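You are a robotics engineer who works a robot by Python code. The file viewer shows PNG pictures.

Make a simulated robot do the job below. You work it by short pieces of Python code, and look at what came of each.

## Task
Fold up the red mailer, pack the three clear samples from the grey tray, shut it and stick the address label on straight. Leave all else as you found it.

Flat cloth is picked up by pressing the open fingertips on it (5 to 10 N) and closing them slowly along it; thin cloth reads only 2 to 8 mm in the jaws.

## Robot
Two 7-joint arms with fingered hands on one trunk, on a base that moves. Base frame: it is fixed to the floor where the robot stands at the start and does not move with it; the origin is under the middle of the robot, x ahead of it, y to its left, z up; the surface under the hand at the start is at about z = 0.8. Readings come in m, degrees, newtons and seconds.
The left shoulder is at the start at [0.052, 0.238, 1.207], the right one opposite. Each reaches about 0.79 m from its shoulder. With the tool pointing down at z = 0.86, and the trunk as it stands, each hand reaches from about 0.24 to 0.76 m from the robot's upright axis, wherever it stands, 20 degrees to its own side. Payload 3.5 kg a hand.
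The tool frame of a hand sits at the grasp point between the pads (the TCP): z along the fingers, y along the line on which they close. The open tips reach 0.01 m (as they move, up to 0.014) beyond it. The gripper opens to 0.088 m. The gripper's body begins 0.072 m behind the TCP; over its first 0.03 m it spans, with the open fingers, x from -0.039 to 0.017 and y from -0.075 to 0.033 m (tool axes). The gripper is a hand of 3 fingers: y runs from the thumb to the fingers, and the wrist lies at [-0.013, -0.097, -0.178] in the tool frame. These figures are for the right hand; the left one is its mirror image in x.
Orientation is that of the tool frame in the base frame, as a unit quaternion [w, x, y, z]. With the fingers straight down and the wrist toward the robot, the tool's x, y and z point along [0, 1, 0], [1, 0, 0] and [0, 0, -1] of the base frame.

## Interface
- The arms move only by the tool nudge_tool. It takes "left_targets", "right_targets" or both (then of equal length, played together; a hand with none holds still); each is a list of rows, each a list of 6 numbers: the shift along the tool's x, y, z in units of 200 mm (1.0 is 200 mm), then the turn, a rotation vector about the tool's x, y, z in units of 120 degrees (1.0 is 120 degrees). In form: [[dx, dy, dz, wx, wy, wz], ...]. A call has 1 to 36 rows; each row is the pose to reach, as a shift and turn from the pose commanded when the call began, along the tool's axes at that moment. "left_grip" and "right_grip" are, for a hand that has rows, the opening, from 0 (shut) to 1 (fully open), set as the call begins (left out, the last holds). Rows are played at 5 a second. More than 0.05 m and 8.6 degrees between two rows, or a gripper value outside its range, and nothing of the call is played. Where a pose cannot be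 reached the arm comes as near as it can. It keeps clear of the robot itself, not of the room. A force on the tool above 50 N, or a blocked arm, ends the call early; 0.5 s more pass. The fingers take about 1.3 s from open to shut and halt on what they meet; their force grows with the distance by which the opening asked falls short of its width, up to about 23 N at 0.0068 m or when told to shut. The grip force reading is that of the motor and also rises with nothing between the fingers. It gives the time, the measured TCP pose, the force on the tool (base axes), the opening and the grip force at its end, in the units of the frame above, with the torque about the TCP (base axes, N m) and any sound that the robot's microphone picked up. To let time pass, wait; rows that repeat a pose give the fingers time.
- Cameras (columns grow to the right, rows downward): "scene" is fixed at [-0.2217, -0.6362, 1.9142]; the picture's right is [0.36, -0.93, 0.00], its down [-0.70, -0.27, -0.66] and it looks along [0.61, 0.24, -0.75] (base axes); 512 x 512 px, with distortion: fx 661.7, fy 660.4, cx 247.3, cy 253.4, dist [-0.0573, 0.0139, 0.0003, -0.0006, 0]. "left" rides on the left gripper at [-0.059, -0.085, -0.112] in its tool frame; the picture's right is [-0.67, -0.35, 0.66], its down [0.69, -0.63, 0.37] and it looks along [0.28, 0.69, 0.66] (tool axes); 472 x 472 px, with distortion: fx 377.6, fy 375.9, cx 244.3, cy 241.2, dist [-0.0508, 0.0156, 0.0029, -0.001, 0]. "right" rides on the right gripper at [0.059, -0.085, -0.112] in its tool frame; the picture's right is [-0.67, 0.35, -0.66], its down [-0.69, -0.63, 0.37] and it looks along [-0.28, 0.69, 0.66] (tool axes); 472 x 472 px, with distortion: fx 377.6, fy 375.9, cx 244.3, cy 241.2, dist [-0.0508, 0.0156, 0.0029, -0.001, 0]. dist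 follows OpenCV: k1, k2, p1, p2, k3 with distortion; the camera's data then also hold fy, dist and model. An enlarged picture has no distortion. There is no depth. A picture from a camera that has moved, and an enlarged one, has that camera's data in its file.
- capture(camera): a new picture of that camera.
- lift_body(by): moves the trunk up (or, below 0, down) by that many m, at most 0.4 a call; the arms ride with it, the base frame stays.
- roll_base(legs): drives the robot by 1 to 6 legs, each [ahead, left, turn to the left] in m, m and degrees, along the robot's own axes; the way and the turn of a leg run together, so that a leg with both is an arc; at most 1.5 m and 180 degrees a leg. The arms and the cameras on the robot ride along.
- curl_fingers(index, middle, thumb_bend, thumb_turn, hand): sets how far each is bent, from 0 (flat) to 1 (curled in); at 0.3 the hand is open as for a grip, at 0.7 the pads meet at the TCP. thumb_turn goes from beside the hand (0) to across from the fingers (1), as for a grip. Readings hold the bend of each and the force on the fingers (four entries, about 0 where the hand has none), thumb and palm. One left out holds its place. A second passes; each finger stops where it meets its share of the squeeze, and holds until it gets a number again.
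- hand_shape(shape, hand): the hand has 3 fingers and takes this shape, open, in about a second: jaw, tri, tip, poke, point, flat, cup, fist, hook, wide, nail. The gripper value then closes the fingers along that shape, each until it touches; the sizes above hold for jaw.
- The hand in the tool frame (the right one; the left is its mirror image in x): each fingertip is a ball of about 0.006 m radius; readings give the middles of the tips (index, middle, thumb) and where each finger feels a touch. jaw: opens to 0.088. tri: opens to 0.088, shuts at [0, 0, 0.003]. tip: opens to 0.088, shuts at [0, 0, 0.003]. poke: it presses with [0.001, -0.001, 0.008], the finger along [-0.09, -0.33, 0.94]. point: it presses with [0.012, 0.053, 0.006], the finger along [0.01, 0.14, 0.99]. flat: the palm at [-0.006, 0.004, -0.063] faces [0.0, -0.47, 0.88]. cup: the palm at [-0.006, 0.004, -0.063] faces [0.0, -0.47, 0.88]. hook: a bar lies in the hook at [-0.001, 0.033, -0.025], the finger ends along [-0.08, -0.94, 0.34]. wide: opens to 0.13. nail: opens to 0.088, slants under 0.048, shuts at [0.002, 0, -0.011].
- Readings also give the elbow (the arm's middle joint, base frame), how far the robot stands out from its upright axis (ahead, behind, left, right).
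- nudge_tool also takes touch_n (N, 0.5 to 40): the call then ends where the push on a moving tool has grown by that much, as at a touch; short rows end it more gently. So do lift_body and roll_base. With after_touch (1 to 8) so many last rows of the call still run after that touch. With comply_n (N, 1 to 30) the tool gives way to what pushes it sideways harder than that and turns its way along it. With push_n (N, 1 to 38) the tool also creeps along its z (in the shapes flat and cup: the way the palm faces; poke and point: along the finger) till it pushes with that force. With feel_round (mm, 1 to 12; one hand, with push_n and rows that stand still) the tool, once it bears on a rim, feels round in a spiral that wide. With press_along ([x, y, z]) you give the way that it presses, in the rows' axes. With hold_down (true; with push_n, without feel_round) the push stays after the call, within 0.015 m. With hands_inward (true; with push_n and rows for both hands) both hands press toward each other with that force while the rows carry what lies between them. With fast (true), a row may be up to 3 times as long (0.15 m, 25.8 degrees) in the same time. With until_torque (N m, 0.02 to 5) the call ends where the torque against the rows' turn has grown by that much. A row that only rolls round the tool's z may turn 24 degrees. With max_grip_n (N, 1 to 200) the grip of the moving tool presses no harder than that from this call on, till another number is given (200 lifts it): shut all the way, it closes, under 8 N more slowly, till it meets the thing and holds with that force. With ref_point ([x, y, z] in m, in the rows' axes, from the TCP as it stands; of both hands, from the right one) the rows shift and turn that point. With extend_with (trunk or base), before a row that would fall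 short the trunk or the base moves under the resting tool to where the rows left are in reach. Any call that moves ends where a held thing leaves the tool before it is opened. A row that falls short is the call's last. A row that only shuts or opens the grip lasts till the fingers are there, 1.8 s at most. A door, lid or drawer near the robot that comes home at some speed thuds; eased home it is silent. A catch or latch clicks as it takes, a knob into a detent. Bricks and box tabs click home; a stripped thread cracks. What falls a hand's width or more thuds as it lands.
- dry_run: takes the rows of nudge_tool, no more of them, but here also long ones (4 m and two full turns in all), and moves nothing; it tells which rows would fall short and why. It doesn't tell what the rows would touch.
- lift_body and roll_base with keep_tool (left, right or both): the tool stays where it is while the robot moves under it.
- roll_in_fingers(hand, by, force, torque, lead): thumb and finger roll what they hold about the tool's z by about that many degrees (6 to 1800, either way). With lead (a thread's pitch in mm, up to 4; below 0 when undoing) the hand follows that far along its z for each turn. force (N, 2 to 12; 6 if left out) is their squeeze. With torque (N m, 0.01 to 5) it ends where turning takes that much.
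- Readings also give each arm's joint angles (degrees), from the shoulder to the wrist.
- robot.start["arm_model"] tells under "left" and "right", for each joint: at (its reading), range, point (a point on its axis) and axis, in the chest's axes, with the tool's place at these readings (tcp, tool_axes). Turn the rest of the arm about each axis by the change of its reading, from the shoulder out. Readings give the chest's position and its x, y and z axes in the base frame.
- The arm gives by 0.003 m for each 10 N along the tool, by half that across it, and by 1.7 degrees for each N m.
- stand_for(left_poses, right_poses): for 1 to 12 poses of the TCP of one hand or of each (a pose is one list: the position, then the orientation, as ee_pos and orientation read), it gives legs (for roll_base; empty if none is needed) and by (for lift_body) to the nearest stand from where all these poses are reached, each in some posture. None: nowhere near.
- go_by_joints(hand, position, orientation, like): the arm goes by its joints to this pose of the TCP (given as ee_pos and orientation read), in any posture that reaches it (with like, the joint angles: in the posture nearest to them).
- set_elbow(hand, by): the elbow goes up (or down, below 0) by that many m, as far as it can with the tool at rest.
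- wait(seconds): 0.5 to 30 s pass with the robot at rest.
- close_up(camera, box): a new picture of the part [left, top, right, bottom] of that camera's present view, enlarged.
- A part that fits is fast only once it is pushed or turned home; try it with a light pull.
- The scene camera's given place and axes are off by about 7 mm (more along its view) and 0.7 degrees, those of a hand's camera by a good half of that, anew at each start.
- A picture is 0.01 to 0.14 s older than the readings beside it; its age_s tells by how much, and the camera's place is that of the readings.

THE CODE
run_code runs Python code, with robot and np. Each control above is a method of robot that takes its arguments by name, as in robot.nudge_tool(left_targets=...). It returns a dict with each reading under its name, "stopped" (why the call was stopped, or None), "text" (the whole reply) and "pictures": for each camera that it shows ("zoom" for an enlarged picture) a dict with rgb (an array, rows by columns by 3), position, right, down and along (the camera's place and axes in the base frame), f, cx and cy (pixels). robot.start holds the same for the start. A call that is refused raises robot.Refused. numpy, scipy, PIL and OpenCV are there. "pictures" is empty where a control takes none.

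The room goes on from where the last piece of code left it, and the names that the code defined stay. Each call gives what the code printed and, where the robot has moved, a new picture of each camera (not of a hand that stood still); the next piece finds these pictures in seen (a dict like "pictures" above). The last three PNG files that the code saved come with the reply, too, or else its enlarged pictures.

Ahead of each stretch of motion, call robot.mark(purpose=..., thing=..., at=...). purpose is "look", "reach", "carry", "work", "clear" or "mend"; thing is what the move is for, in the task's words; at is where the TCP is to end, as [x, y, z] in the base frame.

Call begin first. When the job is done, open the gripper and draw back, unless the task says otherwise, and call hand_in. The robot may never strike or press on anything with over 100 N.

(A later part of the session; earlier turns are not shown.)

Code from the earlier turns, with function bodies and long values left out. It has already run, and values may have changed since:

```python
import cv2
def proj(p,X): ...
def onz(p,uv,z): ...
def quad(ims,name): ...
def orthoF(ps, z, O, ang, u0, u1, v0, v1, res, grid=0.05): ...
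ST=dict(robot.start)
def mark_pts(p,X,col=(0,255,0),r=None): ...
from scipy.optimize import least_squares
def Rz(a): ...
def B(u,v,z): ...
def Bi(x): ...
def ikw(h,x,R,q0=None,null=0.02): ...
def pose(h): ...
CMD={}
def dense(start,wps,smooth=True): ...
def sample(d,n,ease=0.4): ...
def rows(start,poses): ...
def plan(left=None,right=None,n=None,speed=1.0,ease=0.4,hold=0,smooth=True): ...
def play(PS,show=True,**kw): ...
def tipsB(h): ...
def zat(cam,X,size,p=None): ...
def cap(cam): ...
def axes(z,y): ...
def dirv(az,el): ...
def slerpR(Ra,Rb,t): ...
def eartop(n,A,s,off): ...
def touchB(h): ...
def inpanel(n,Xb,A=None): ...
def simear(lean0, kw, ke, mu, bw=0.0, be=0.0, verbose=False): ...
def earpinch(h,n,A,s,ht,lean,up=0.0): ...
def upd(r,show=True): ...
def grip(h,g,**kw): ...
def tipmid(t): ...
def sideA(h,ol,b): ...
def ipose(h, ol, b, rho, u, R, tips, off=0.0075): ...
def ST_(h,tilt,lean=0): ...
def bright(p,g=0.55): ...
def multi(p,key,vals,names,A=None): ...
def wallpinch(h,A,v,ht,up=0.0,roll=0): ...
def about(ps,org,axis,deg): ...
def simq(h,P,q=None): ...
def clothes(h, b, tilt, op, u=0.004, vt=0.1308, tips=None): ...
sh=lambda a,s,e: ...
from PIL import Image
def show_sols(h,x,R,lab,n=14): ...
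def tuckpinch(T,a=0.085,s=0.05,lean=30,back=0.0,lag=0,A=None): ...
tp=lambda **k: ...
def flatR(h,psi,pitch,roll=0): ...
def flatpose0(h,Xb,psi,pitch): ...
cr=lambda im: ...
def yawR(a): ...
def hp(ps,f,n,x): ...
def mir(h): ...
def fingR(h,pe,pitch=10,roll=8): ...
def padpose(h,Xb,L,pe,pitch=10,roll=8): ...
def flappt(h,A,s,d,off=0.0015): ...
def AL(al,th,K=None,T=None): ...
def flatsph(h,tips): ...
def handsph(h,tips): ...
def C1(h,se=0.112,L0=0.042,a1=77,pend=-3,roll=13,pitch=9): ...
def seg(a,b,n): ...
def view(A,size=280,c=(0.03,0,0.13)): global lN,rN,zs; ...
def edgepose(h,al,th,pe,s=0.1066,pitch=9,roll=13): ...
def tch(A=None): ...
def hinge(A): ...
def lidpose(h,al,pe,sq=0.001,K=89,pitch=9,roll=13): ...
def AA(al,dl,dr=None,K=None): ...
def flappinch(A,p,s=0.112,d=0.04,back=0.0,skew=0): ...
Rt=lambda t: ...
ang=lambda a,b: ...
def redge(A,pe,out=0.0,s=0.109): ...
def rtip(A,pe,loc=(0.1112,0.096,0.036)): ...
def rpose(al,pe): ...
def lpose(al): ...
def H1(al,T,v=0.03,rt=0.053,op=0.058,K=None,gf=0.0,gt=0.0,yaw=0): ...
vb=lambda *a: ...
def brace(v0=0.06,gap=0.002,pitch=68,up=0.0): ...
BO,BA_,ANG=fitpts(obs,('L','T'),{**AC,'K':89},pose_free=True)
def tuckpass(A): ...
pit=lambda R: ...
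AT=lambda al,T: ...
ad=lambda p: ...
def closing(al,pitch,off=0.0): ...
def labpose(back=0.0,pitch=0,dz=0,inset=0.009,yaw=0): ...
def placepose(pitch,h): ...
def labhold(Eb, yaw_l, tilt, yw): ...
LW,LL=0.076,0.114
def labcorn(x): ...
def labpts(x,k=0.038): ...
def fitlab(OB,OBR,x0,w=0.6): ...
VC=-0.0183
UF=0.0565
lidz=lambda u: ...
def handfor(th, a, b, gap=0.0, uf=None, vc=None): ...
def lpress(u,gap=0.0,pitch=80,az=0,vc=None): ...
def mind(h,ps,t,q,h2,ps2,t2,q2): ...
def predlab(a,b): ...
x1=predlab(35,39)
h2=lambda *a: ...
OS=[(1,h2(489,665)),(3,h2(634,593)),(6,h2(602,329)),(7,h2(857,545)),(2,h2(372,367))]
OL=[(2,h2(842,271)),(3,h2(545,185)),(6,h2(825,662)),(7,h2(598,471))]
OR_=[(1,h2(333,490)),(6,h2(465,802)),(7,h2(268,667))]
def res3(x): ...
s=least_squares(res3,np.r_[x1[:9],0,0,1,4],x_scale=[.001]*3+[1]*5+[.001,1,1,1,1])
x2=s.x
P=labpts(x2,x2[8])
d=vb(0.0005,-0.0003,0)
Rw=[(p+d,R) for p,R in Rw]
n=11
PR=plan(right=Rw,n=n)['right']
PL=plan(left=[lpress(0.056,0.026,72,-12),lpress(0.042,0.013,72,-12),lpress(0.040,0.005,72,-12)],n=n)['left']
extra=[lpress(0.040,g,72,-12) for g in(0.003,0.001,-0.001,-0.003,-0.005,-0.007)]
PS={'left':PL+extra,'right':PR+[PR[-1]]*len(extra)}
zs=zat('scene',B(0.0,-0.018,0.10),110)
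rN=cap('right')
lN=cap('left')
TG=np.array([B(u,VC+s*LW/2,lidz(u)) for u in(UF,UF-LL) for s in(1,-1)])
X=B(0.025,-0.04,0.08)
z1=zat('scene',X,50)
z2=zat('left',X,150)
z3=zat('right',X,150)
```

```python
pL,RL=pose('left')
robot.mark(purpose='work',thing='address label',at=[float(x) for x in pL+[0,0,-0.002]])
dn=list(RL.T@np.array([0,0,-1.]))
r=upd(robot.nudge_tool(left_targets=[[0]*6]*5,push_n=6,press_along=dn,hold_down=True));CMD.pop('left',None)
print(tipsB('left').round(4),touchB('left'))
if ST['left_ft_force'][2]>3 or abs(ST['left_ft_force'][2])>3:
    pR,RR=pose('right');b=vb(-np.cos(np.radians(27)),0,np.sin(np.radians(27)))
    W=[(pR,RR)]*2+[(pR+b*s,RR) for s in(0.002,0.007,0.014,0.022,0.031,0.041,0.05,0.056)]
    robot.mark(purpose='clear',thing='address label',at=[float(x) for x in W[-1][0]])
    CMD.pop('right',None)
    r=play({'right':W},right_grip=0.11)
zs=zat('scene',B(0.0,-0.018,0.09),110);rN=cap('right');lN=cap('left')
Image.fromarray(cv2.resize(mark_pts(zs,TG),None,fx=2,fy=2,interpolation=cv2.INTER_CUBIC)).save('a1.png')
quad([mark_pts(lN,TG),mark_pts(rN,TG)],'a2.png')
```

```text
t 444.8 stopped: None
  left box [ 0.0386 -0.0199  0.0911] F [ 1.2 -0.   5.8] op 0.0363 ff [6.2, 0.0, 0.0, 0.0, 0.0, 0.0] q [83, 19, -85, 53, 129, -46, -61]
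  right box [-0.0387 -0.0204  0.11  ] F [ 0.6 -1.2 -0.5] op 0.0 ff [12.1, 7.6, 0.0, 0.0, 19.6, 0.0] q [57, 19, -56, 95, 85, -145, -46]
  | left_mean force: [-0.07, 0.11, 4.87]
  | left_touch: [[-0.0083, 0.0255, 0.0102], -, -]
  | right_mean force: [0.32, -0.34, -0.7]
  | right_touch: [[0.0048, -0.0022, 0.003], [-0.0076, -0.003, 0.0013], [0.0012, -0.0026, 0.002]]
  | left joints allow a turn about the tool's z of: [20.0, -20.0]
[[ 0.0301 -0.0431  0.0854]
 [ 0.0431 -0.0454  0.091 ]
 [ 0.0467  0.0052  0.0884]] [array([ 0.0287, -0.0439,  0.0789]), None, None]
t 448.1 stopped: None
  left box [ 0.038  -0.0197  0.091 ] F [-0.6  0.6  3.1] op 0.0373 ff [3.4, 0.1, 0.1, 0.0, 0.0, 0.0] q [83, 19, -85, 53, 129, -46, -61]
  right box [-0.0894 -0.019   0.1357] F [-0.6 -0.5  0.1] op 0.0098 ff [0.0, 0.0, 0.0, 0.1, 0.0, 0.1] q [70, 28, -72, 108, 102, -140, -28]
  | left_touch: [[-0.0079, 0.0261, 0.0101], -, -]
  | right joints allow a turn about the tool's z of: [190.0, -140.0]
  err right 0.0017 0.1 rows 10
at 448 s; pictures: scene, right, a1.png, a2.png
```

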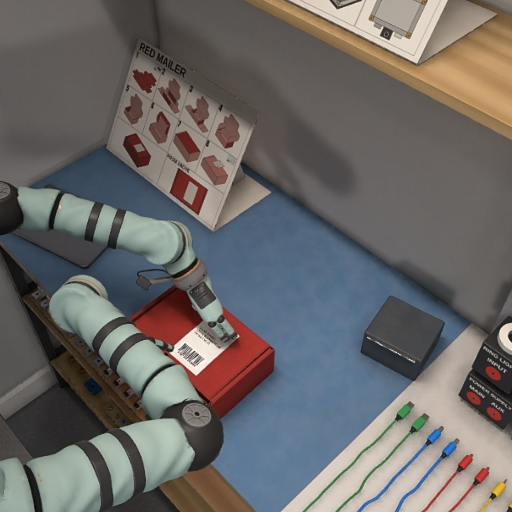

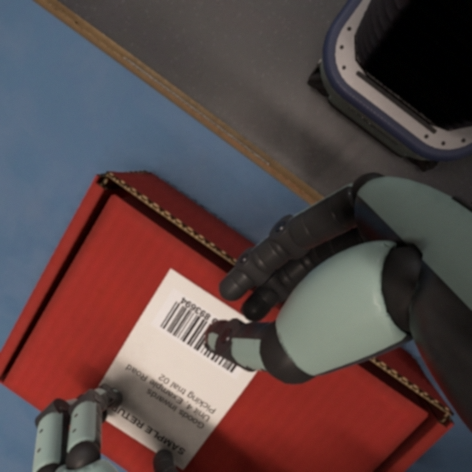

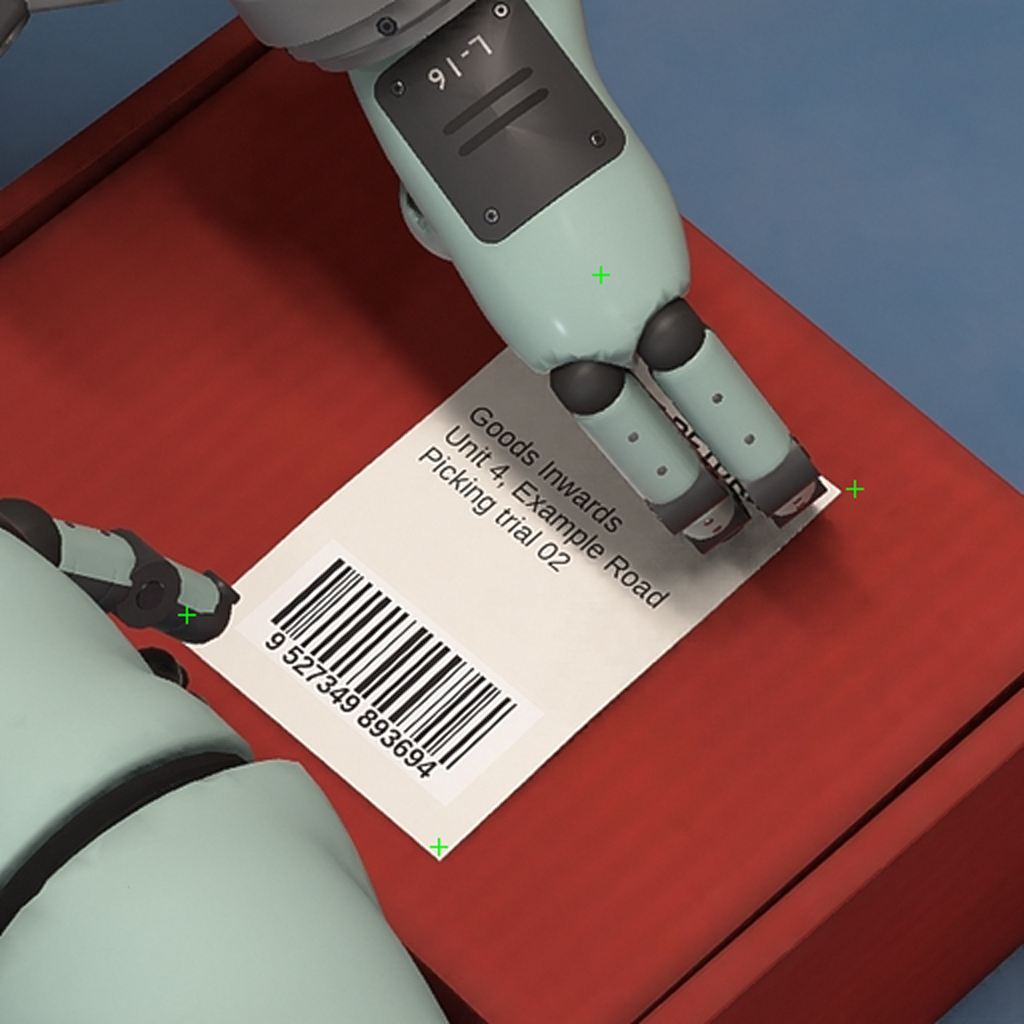

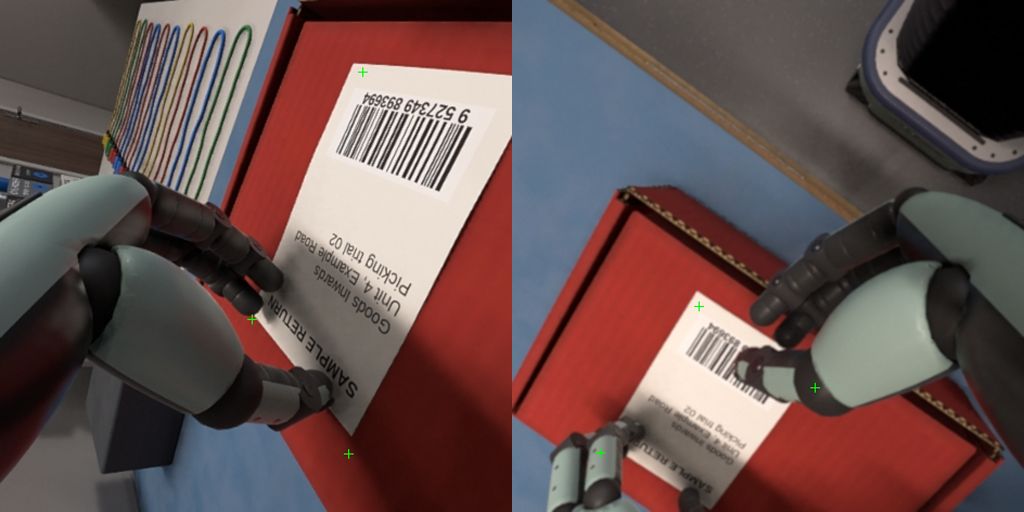

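```python
zA=zat('scene',B(0.0,-0.06,0.08),130);zB=zat('scene',B(0.0,0.07,0.08),130)
im=orthoF([zB,zA,zs],BO[2]+0.079,BO,BA_,-0.11,0.11,-0.15,0.15,0.0003,grid=0.02);im.save('a1.png')
def onlid(p,uv):
    z=0.079
    for _ in range(4): X=Bi(onz(p,uv,BO[2]+z)[0]);z=lidz(X[0])+0.0005
    return X
for uv in[(440,860),(840,491),(200,652),(240,577),(510,347)]: print(uv,onlid(zs,h2(*uv)).round(4))
for uv in[(1023,675),(640,1022),(1023,497),(683,216),(0,258),(268,46)]: print('box',uv,onlid(zs,h2(*uv)).round(4))
```

```text
(440, 860) [-0.0593 -0.0591  0.076 ]
(840, 491) [ 0.0537 -0.0548  0.0805]
(200, 652) [-0.0615  0.0106  0.0759]
(240, 577) [-0.0444  0.0181  0.0766]
(510, 347) [0.0308 0.0197 0.0796]
box (1023, 675) [ 0.0488 -0.1118  0.0803]
box (640, 1022) [-0.056  -0.1126  0.0761]
box (1023, 497) [ 0.0783 -0.0827  0.0815]
box (683, 216) [0.0783 0.0177 0.0815]
box (0, 258) [-0.0284  0.1142  0.0772]
box (268, 46) [0.0471 0.1152 0.0802]
at 448 s; pictures: a1.png
```

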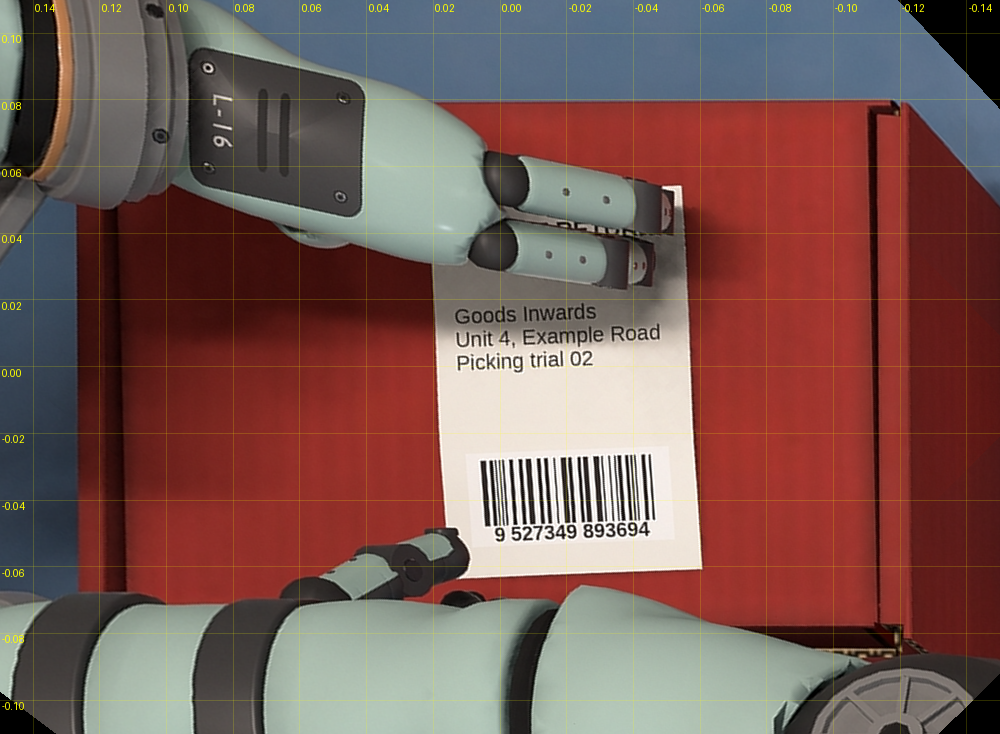

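```python
def orthoL(p,u0=-0.1,u1=0.1,v0=-0.14,v1=0.14,res=0.00025,zf=None):
    us=np.arange(u1,u0,-res);vs=np.arange(v1,v0,-res);U,V=np.meshgrid(us,vs,indexing='ij')
    Z=(zf or lidz)(U);P=BO+np.c_[U.ravel(),V.ravel(),Z.ravel()]@Rz(BA_).T
    uv=proj(p,P).reshape(U.shape+(2,)).astype(np.float32)
    return cv2.remap(np.asarray(p['rgb']),uv[...,0],uv[...,1],cv2.INTER_CUBIC),us,vs
def edge(O,kind,a0,a1,c,w=0.005,ch=1,sg=0):
    im,us,vs=O;g=cv2.GaussianBlur(im[...,ch].astype(float),(0,0),1.2);pts=[]
    if kind=='v':
        js=np.where(abs(vs-c)<w)[0]
        for i in np.where((us>a0)&(us<a1))[0]:
            d=np.gradient(g[i])[js];d=abs(d) if sg==0 else d*sg;k=d.argmax();s=slice(max(k-3,0),k+4);ww=np.maximum(d[s],0);pts.append((us[i],(vs[js][s]*ww).sum()/ww.sum()))
    else:
        js=np.where(abs(us-c)<w)[0]
        for i in np.where((vs>a0)&(vs<a1))[0]:
            d=np.gradient(g[:,i])[js];d=abs(d) if sg==0 else d*sg;k=d.argmax();s=slice(max(k-3,0),k+4);ww=np.maximum(d[s],0);pts.append((vs[i],(us[js][s]*ww).sum()/ww.sum()))
    pts=np.array(pts);f=np.polyfit(*pts.T,1)
    for _ in range(3):
        e=pts[:,1]-np.polyval(f,pts[:,0]);m=abs(e)<max(2*np.median(abs(e)),1e-4);f=np.polyfit(*pts[m].T,1)
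    return round(float(np.degrees(np.arctan(f[0]))*(1 if kind=='v' else -1)),2),round(float(np.polyval(f,0)),4),round(float(e[m].std()*1000),2)
Os=orthoL(zs);OA=orthoL(zA);Ol=orthoL(lN);Or=orthoL(rN)
Image.fromarray(OA[0]).save('a1.png');Image.fromarray(bright(Ol[0],0.8) if False else Ol[0]).save('a2.png');Image.fromarray(Or[0]).save('a3.png')
print('scene lab right',edge(Os,'v',-0.055,0.02,-0.057),'left',edge(Os,'v',-0.04,0.01,0.019),'near',edge(Os,'u',-0.055,0.005,-0.06))
print('scene lid right',edge(OA,'v',-0.06,0.07,-0.111,0.004,0,-1),'back',edge(OA,'u',-0.105,0.01,0.079,0.004,0),'rim',edge(OA,'v',-0.06,0.07,-0.1145,0.004,0,1))
```

```text
scene lab right (1.92, -0.0565, 0.17) left (1.19, 0.0198, 0.08) near (2.17, -0.0616, 0.03)
scene lid right (0.03, -0.1111, 0.02) back (0.31, 0.0779, 0.04) rim (-0.6, -0.1129, 0.04)
at 448 s; pictures: a1.png, a2.png, a3.png
```

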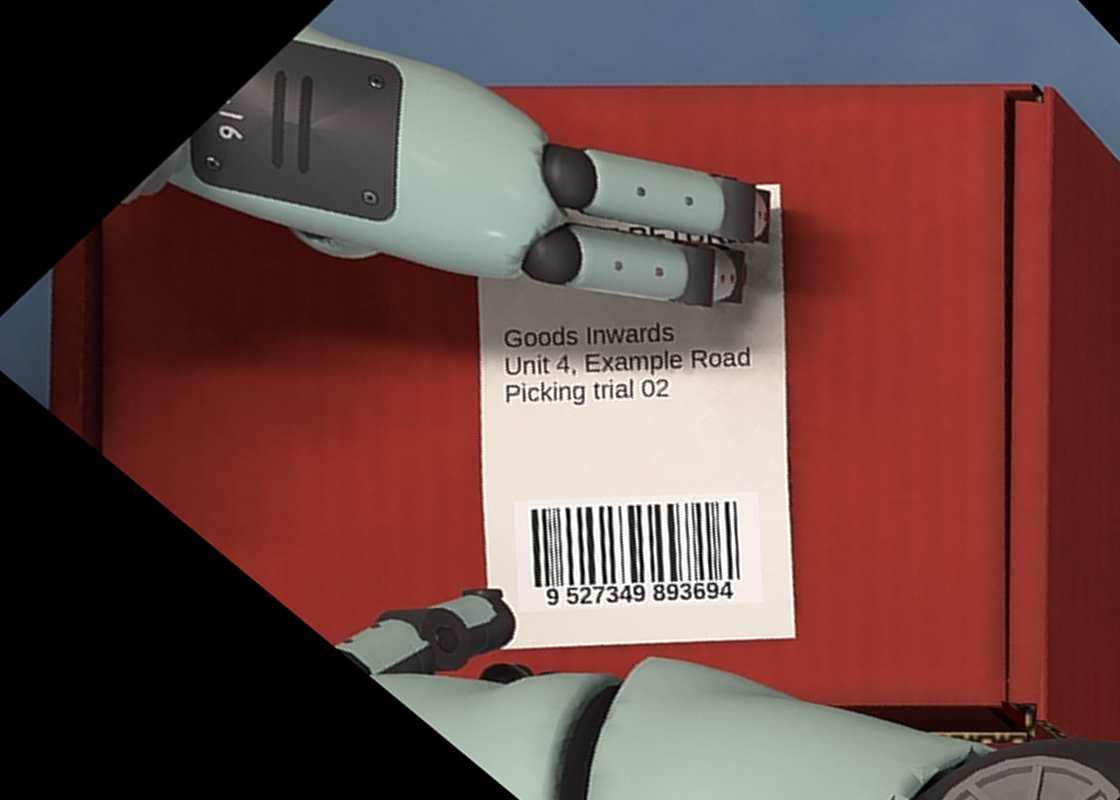

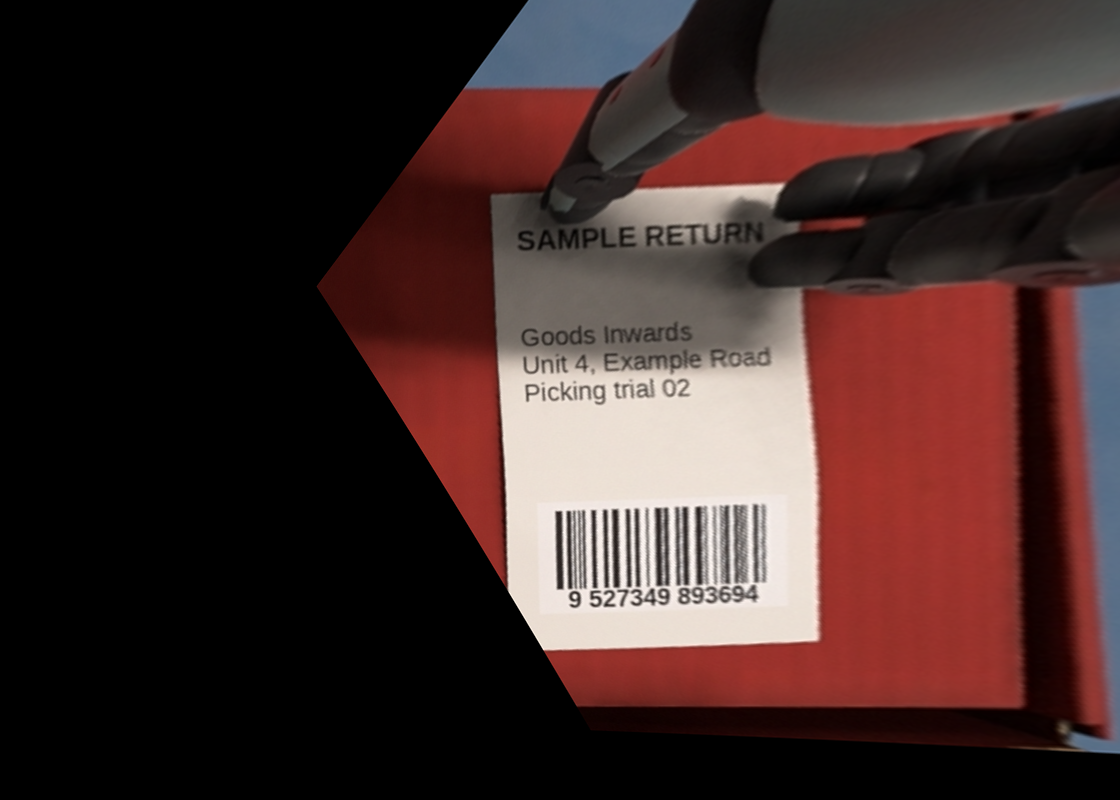

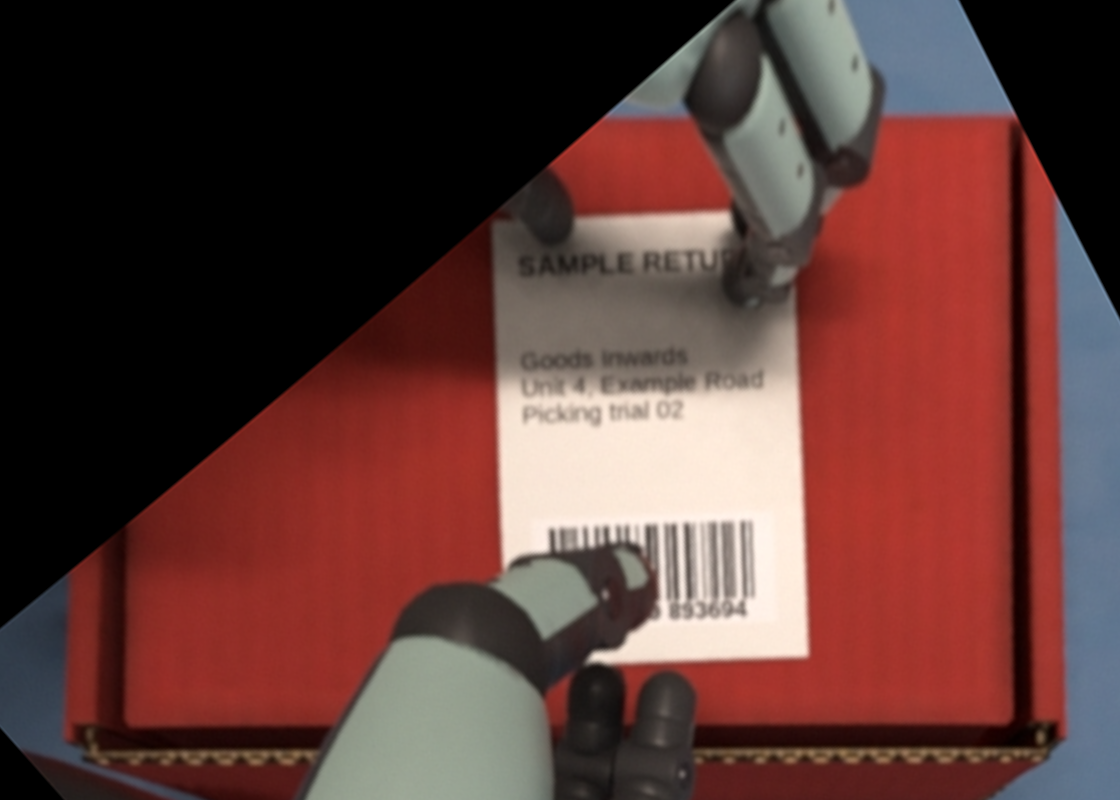

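```python
tLm=np.array(ST['left_fingertips']);print(tLm)
tLm=np.array([[-0.0047,0.0238,0.0025],[0.0091,0.0241,0.0032],[0.0018,-0.0262,0.0033]])
nT=np.cross(tLm[1]-tLm[0],tLm[2]-tLm[0]);nT/=np.linalg.norm(nT)*np.sign(nT[2])
def lflat(u,gap,az=0,vc=None,slope=0.04):
    vc=VC if vc is None else vc
    Rt=axes(nT,[0,1,0]);Rw_=Rz(BA_)@axes([slope,0,-1],dirv(az-90,0));R=Rw_@Rt.T
    c=(tLm[:2].mean(0)+tLm[2])/2
    return (B(u,vc,lidz(u)+0.0082+gap)-R@c,R)
pL,RL=pose('left');tgt=lflat(-0.004,0.006)
Lw=[(pL+vb(-0.002,0,0.008),slerpR(RL,tgt[1],0.1)),(lflat(0.012,0.011)[0],slerpR(RL,tgt[1],0.75)),tgt]
CMD.pop('left',None)
PS={'left':sample(dense(pose('left'),Lw,True),7,0.4)};PS['left']+=[PS['left'][-1]]
qL=np.array(ST['left_joint angles']);qR=np.array(ST['right_joint angles'])
for a in PS['left']:
    qL,e1=ikw('left',*a,qL);print(Bi(a[0]).round(3),qL.round(),round(e1,3),mind('left',a,tLm,qL,'right',pose('right'),np.array(ST['right_fingertips']),qR),[round(Bi(a[0]+a[1]@t)[2]-lidz(Bi(a[0]+a[1]@t)[0])-0.008,4) for t in tLm])
robot.mark(purpose='reach',thing='address label',at=[float(x) for x in tgt[0]])
r=play(PS)
def labcheck():
    global zs,zA,lN,rN,Os,OA,Ol,Or
    zs=zat('scene',B(0.0,-0.018,0.085),110);zA=zat('scene',B(0.0,-0.06,0.08),130);lN=cap('left');rN=cap('right')
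    Os=orthoL(zs);OA=orthoL(zA);Ol=orthoL(lN);Or=orthoL(rN)
    Image.fromarray(OA[0]).save('a1.png');Image.fromarray(Ol[0]).save('a2.png');Image.fromarray(Or[0]).save('a3.png')
labcheck()
print('scene lab right',edge(Os,'v',-0.055,-0.015,-0.057),'near',edge(Os,'u',-0.055,0.005,-0.06),'far',edge(Os,'u',-0.05,-0.03,0.054))
print('scene lid right',edge(OA,'v',-0.06,0.07,-0.111,0.004,0,-1),'back',edge(OA,'u',-0.105,-0.02,0.079,0.004,0))
```

```text
[[-0.0052  0.0255  0.0031]
 [ 0.0091  0.0241  0.0032]
 [ 0.0018 -0.0262  0.0033]]
[ 0.036 -0.02   0.099] [ 84.  18. -85.  52. 129. -47. -58.] 0.0 ('arm', 'wrist', 73) [np.float64(0.0084), np.float64(0.0112), np.float64(0.0088)]
[ 0.032 -0.02   0.1  ] [ 85.  19. -85.  53. 129. -47. -54.] 0.0 ('arm', 'wrist', 72) [np.float64(0.0093), np.float64(0.0117), np.float64(0.0095)]
[ 0.025 -0.02   0.1  ] [ 85.  19. -86.  55. 129. -47. -50.] 0.0 ('arm', 'wrist', 71) [np.float64(0.0101), np.float64(0.012), np.float64(0.0101)]
[ 0.018 -0.02   0.1  ] [ 86.  20. -87.  56. 128. -47. -46.] 0.0 ('cam', 'wrist', 64) [np.float64(0.0107), np.float64(0.012), np.float64(0.0107)]
[ 0.01  -0.019  0.1  ] [ 86.  20. -88.  58. 128. -47. -41.] 0.0 ('cam', 'wrist', 55) [np.float64(0.0112), np.float64(0.012), np.float64(0.0111)]
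[ 0.001 -0.019  0.098] [ 86.  21. -89.  60. 127. -46. -37.] 0.0 ('cam', 'wrist', 47) [np.float64(0.0092), np.float64(0.0095), np.float64(0.0091)]
[-0.006 -0.019  0.095] [ 86.  21. -89.  62. 126. -46. -34.] 0.0 ('cam', 'wrist', 40) [np.float64(0.0062), np.float64(0.0062), np.float64(0.0062)]
[-0.006 -0.019  0.095] [ 86.  21. -89.  62. 125. -46. -34.] 0.0 ('cam', 'wrist', 40) [np.float64(0.0062), np.float64(0.0062), np.float64(0.0062)]
t 450.2 stopped: None
  left box [-0.005  -0.0188  0.093 ] F [-0.1 -0.4  0.1] op 0.0368 ff [0.1, 0.1, 0.0, 0.0, 0.1, 0.0] q [88, 22, -93, 63, 129, -43, -36]
  right box [-0.0891 -0.0192  0.1355] F [-0.1  0.1  0.8] op 0.0098 ff [0.1, 0.1, 0.0, 0.1, 0.0, 0.0] q [70, 28, -72, 108, 102, -140, -28]
  | left joints allow a turn about the tool's z of: [30.0, -20.0]
  err left 0.0023 0.4 rows 8
scene lab right (1.97, -0.0568, 0.03) near (2.22, -0.0618, 0.02) far (2.22, 0.052, 0.01)
scene lid right (0.03, -0.1111, 0.02) back (0.3, 0.0779, 0.04)
at 450 s; pictures: scene, left, a1.png, a2.png, a3.png
```

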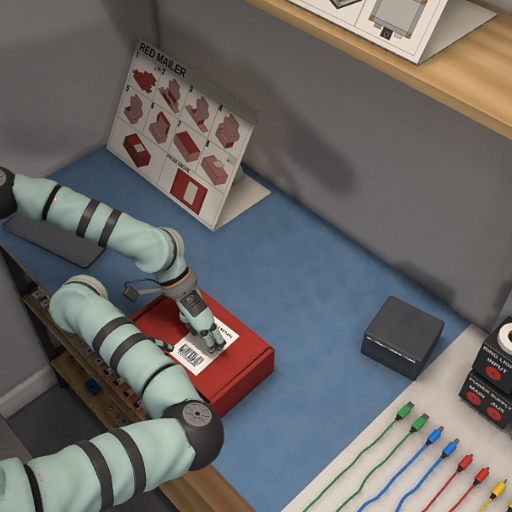

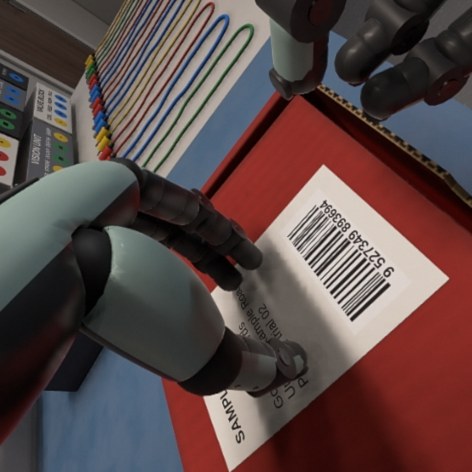

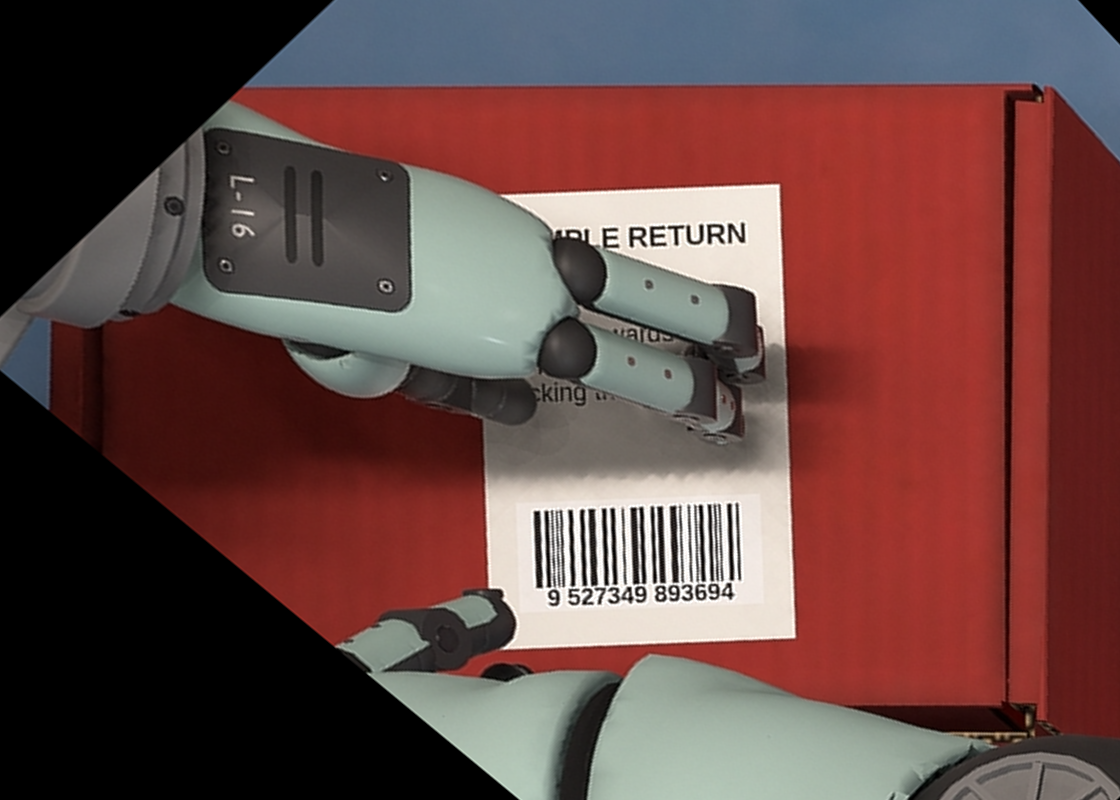

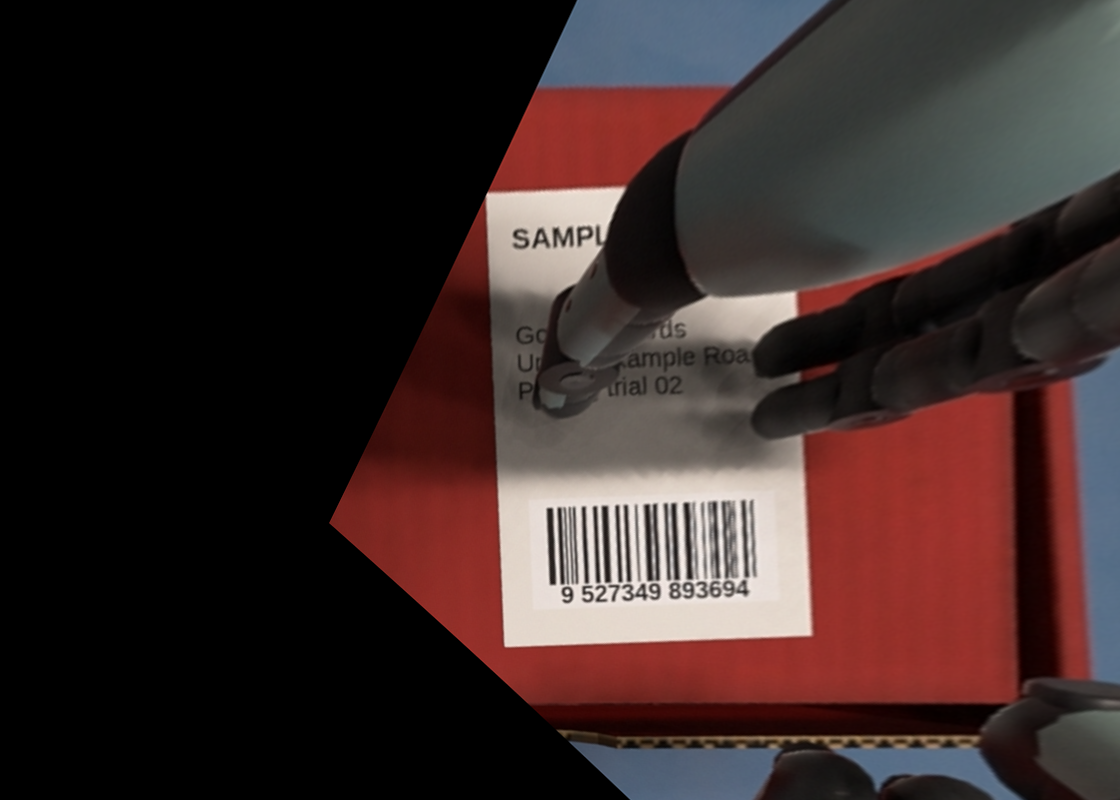

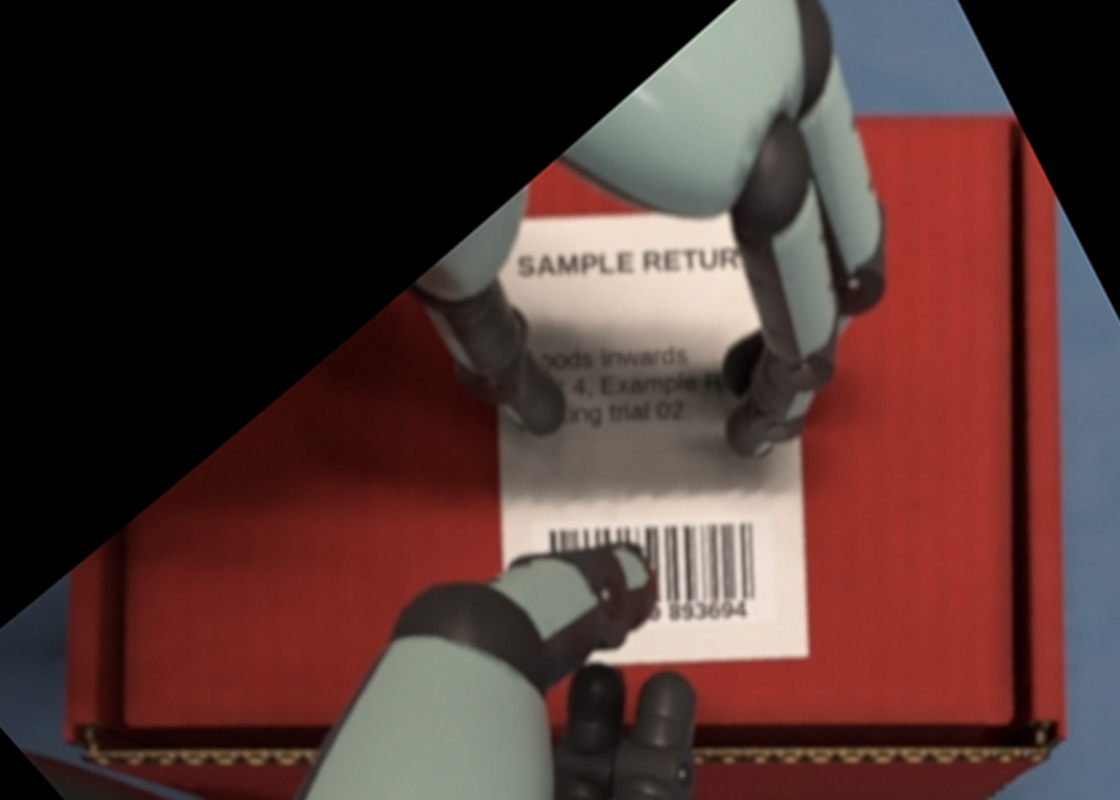

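```python
pL,RL=pose('left');dn=list(RL.T@np.array([0,0,-1.]))
robot.mark(purpose='work',thing='address label',at=[float(x) for x in pL+[0,0,-0.004]])
r=upd(robot.nudge_tool(left_targets=[[0]*6]*5,push_n=2.5,press_along=dn));CMD.pop('left',None)
print(tipsB('left').round(4),touchB('left'))
ff=ST['left_finger forces']
if ff[0]+ff[1]>0.4 and ff[4]>0.4:
    pL,RL=pose('left');C=B(-0.005,-0.0188,0.078);W=[]
    for t in(0.25,0.5,0.75,1,1):
        p,R=about((pL,RL),C,[0,0,1],-2.1*t);W.append((p+vb(0.0032*t,0,0.0001*t),R))
    r=upd(robot.nudge_tool(left_targets=rows((pL,RL),W),push_n=2.5,press_along=list(RL.T@np.array([0,0,-1.]))));CMD.pop('left',None)
    print(tipsB('left').round(4),touchB('left'))
labcheck()
def labnum():
    print('scene lab right',edge(Os,'v',-0.055,-0.015,-0.057),'near',edge(Os,'u',-0.055,0.005,-0.06),'far',edge(Os,'u',-0.05,-0.01,0.054))
    print('scene lid right',edge(OA,'v',-0.06,0.07,-0.111,0.004,0,-1),'back',edge(OA,'u',-0.105,-0.02,0.079,0.005,0))
labnum()
```

```text
t 451.5 stopped: None
  left box [-0.0049 -0.0191  0.0883] F [-0.  -0.2  2.6] op 0.0368 ff [2.6, 0.1, 0.1, 0.1, 0.0, 0.0] q [87, 22, -93, 62, 129, -43, -36]
  right box [-0.0895 -0.0193  0.1357] F [-0.2  0.5  0.2] op 0.0098 ff [0.0, 0.0, 0.0, 0.1, 0.0, 0.0] q [70, 28, -72, 108, 102, -140, -28]
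  | left_mean force: [-0.04, -0.13, 0.74]
  | left_touch: [[-0.0081, 0.0275, 0.0094], -, -]
  | right_mean force: [0.29, 0.05, -0.27]
  | left joints allow a turn about the tool's z of: [30.0, -20.0]
[[-0.0092 -0.0438  0.0834]
 [ 0.0045 -0.0432  0.0857]
 [-0.0029  0.0071  0.0854]] [array([-0.0121, -0.0466,  0.078 ]), None, None]
scene lab right (1.97, -0.0568, 0.03) near (2.22, -0.0618, 0.02) far (2.2, 0.052, 0.01)
scene lid right (0.03, -0.1111, 0.02) back (0.29, 0.078, 0.04)
at 452 s; pictures: scene, left, a1.png, a2.png, a3.png
```

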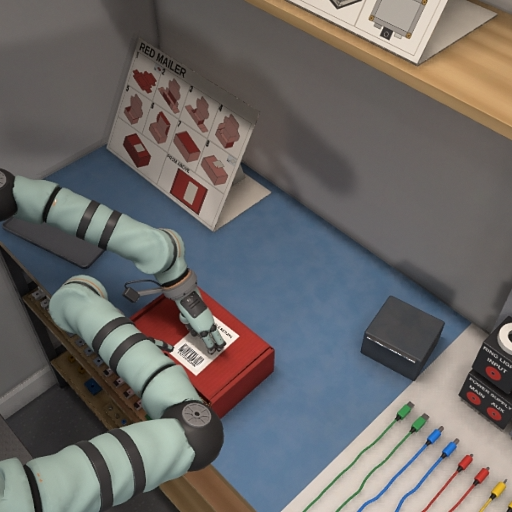

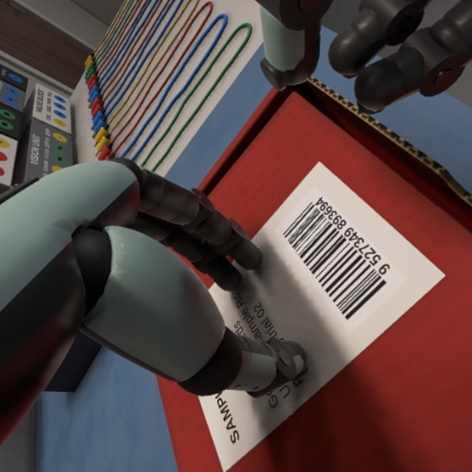

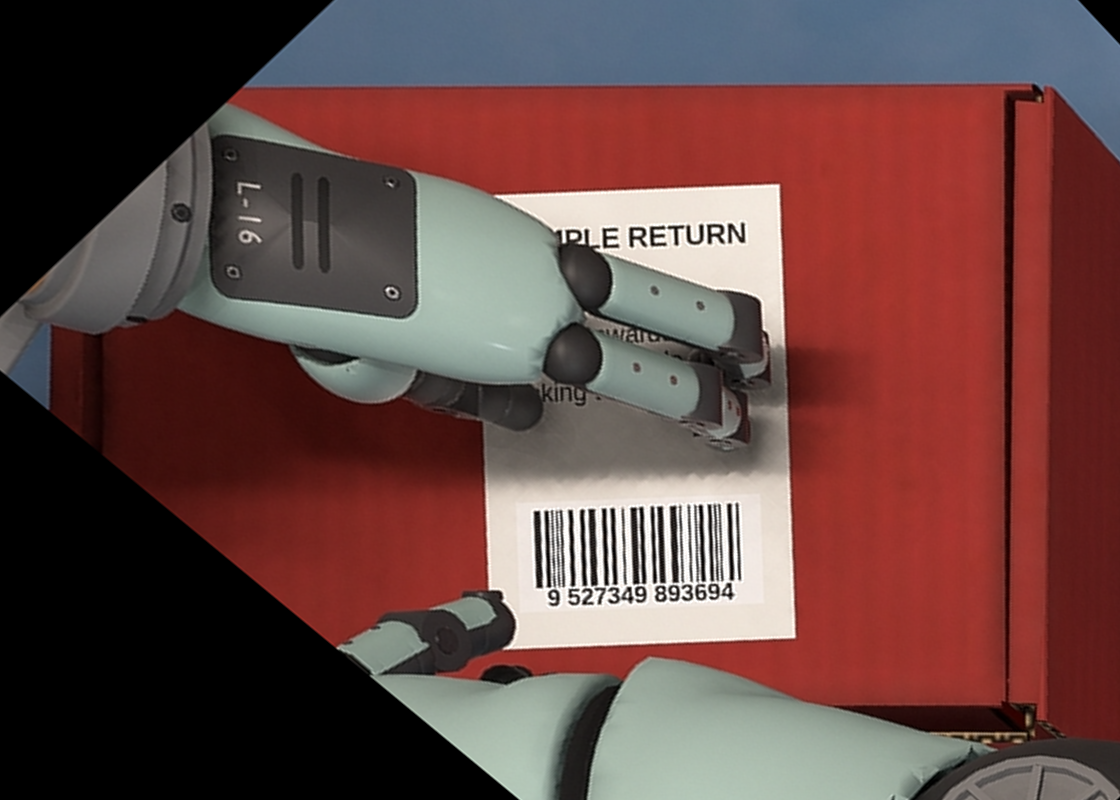

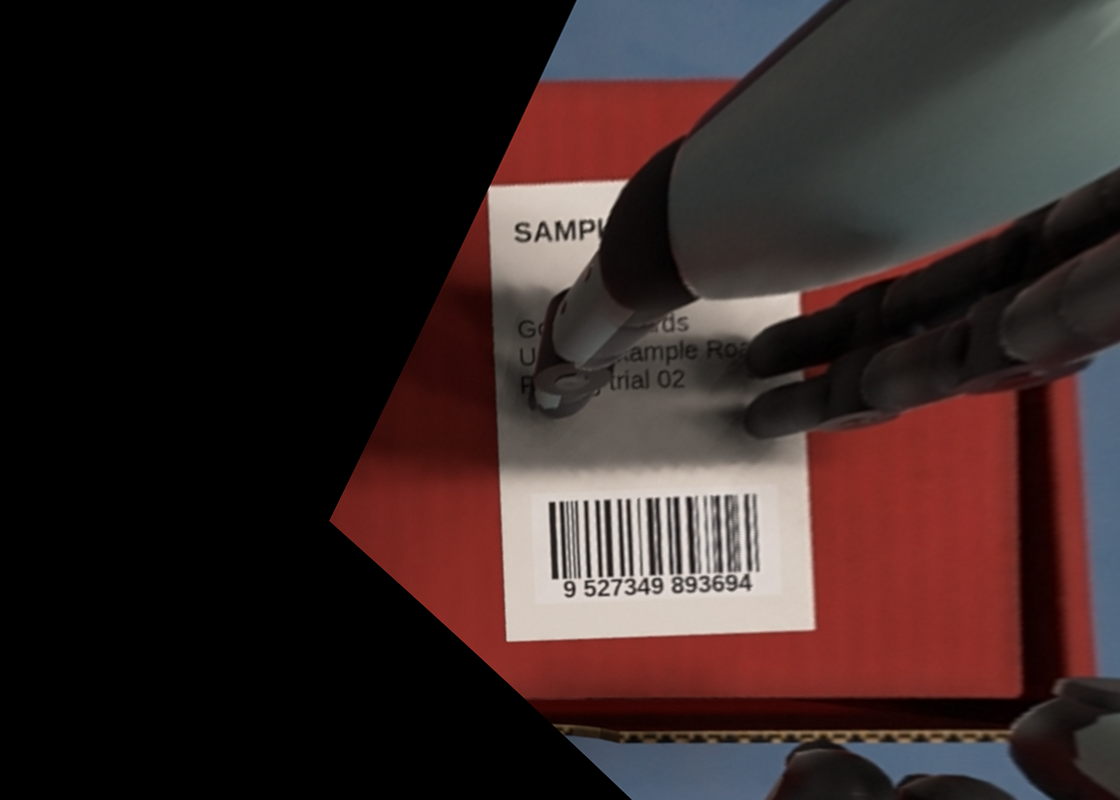

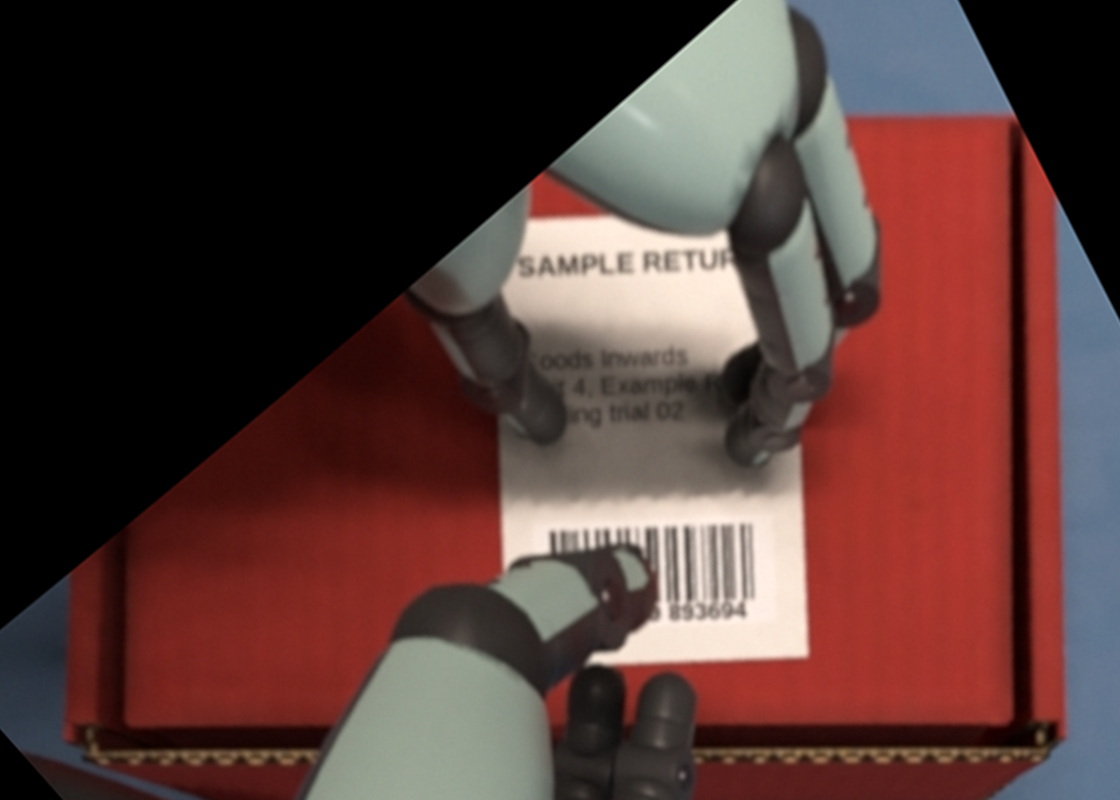

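```python
pL,RL=pose('left');Ci=B(-0.012,-0.0455,0.078);C=B(-0.005,-0.0188,0.078)
W=[about((pL,RL),Ci,vb(1,0,0),-a) for a in(0.8,1.6,2.0,2.0)]
r=upd(robot.nudge_tool(left_targets=rows((pL,RL),W),push_n=3.5,press_along=list(RL.T@np.array([0,0,-1.]))));CMD.pop('left',None)
print(touchB('left'))
ff=ST['left_finger forces']
if ff[0]+ff[1]>0.4 and ff[4]>0.4:
    pL,RL=pose('left');W=[]
    for t in(0.25,0.5,0.75,1,1):
        p,R=about((pL,RL),C,[0,0,1],-2.1*t);W.append((p+vb(0.0032*t,0,0.0001*t),R))
    r=upd(robot.nudge_tool(left_targets=rows((pL,RL),W),push_n=3.5,press_along=list(RL.T@np.array([0,0,-1.]))));CMD.pop('left',None)
    print(tipsB('left').round(4),touchB('left'))
labcheck();labnum()
```

```text
t 452.5 stopped: None
  left box [-0.0048 -0.0187  0.0879] F [ 0.2 -0.4  4.1] op 0.0367 ff [0.0, 0.0, 0.1, 0.1, 4.1, 0.0] q [86, 22, -92, 63, 129, -42, -38]
  right box [-0.0893 -0.0192  0.1355] F [ 0.7  0.7 -0.3] op 0.0098 ff [0.1, 0.0, 0.0, 0.0, 0.0, 0.1] q [70, 28, -72, 108, 102, -140, -28]
  | left_touch: [-, -, [-0.0018, -0.0284, 0.0108]]
  | left joints allow a turn about the tool's z of: [30.0, -20.0]
[None, None, array([-0.0057,  0.0095,  0.0766])]
scene lab right (1.94, -0.0568, 0.03) near (2.22, -0.0618, 0.02) far (2.2, 0.052, 0.01)
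scene lid right (0.03, -0.1111, 0.02) back (0.29, 0.078, 0.04)
at 453 s; pictures: scene, a1.png, a2.png, a3.png
```

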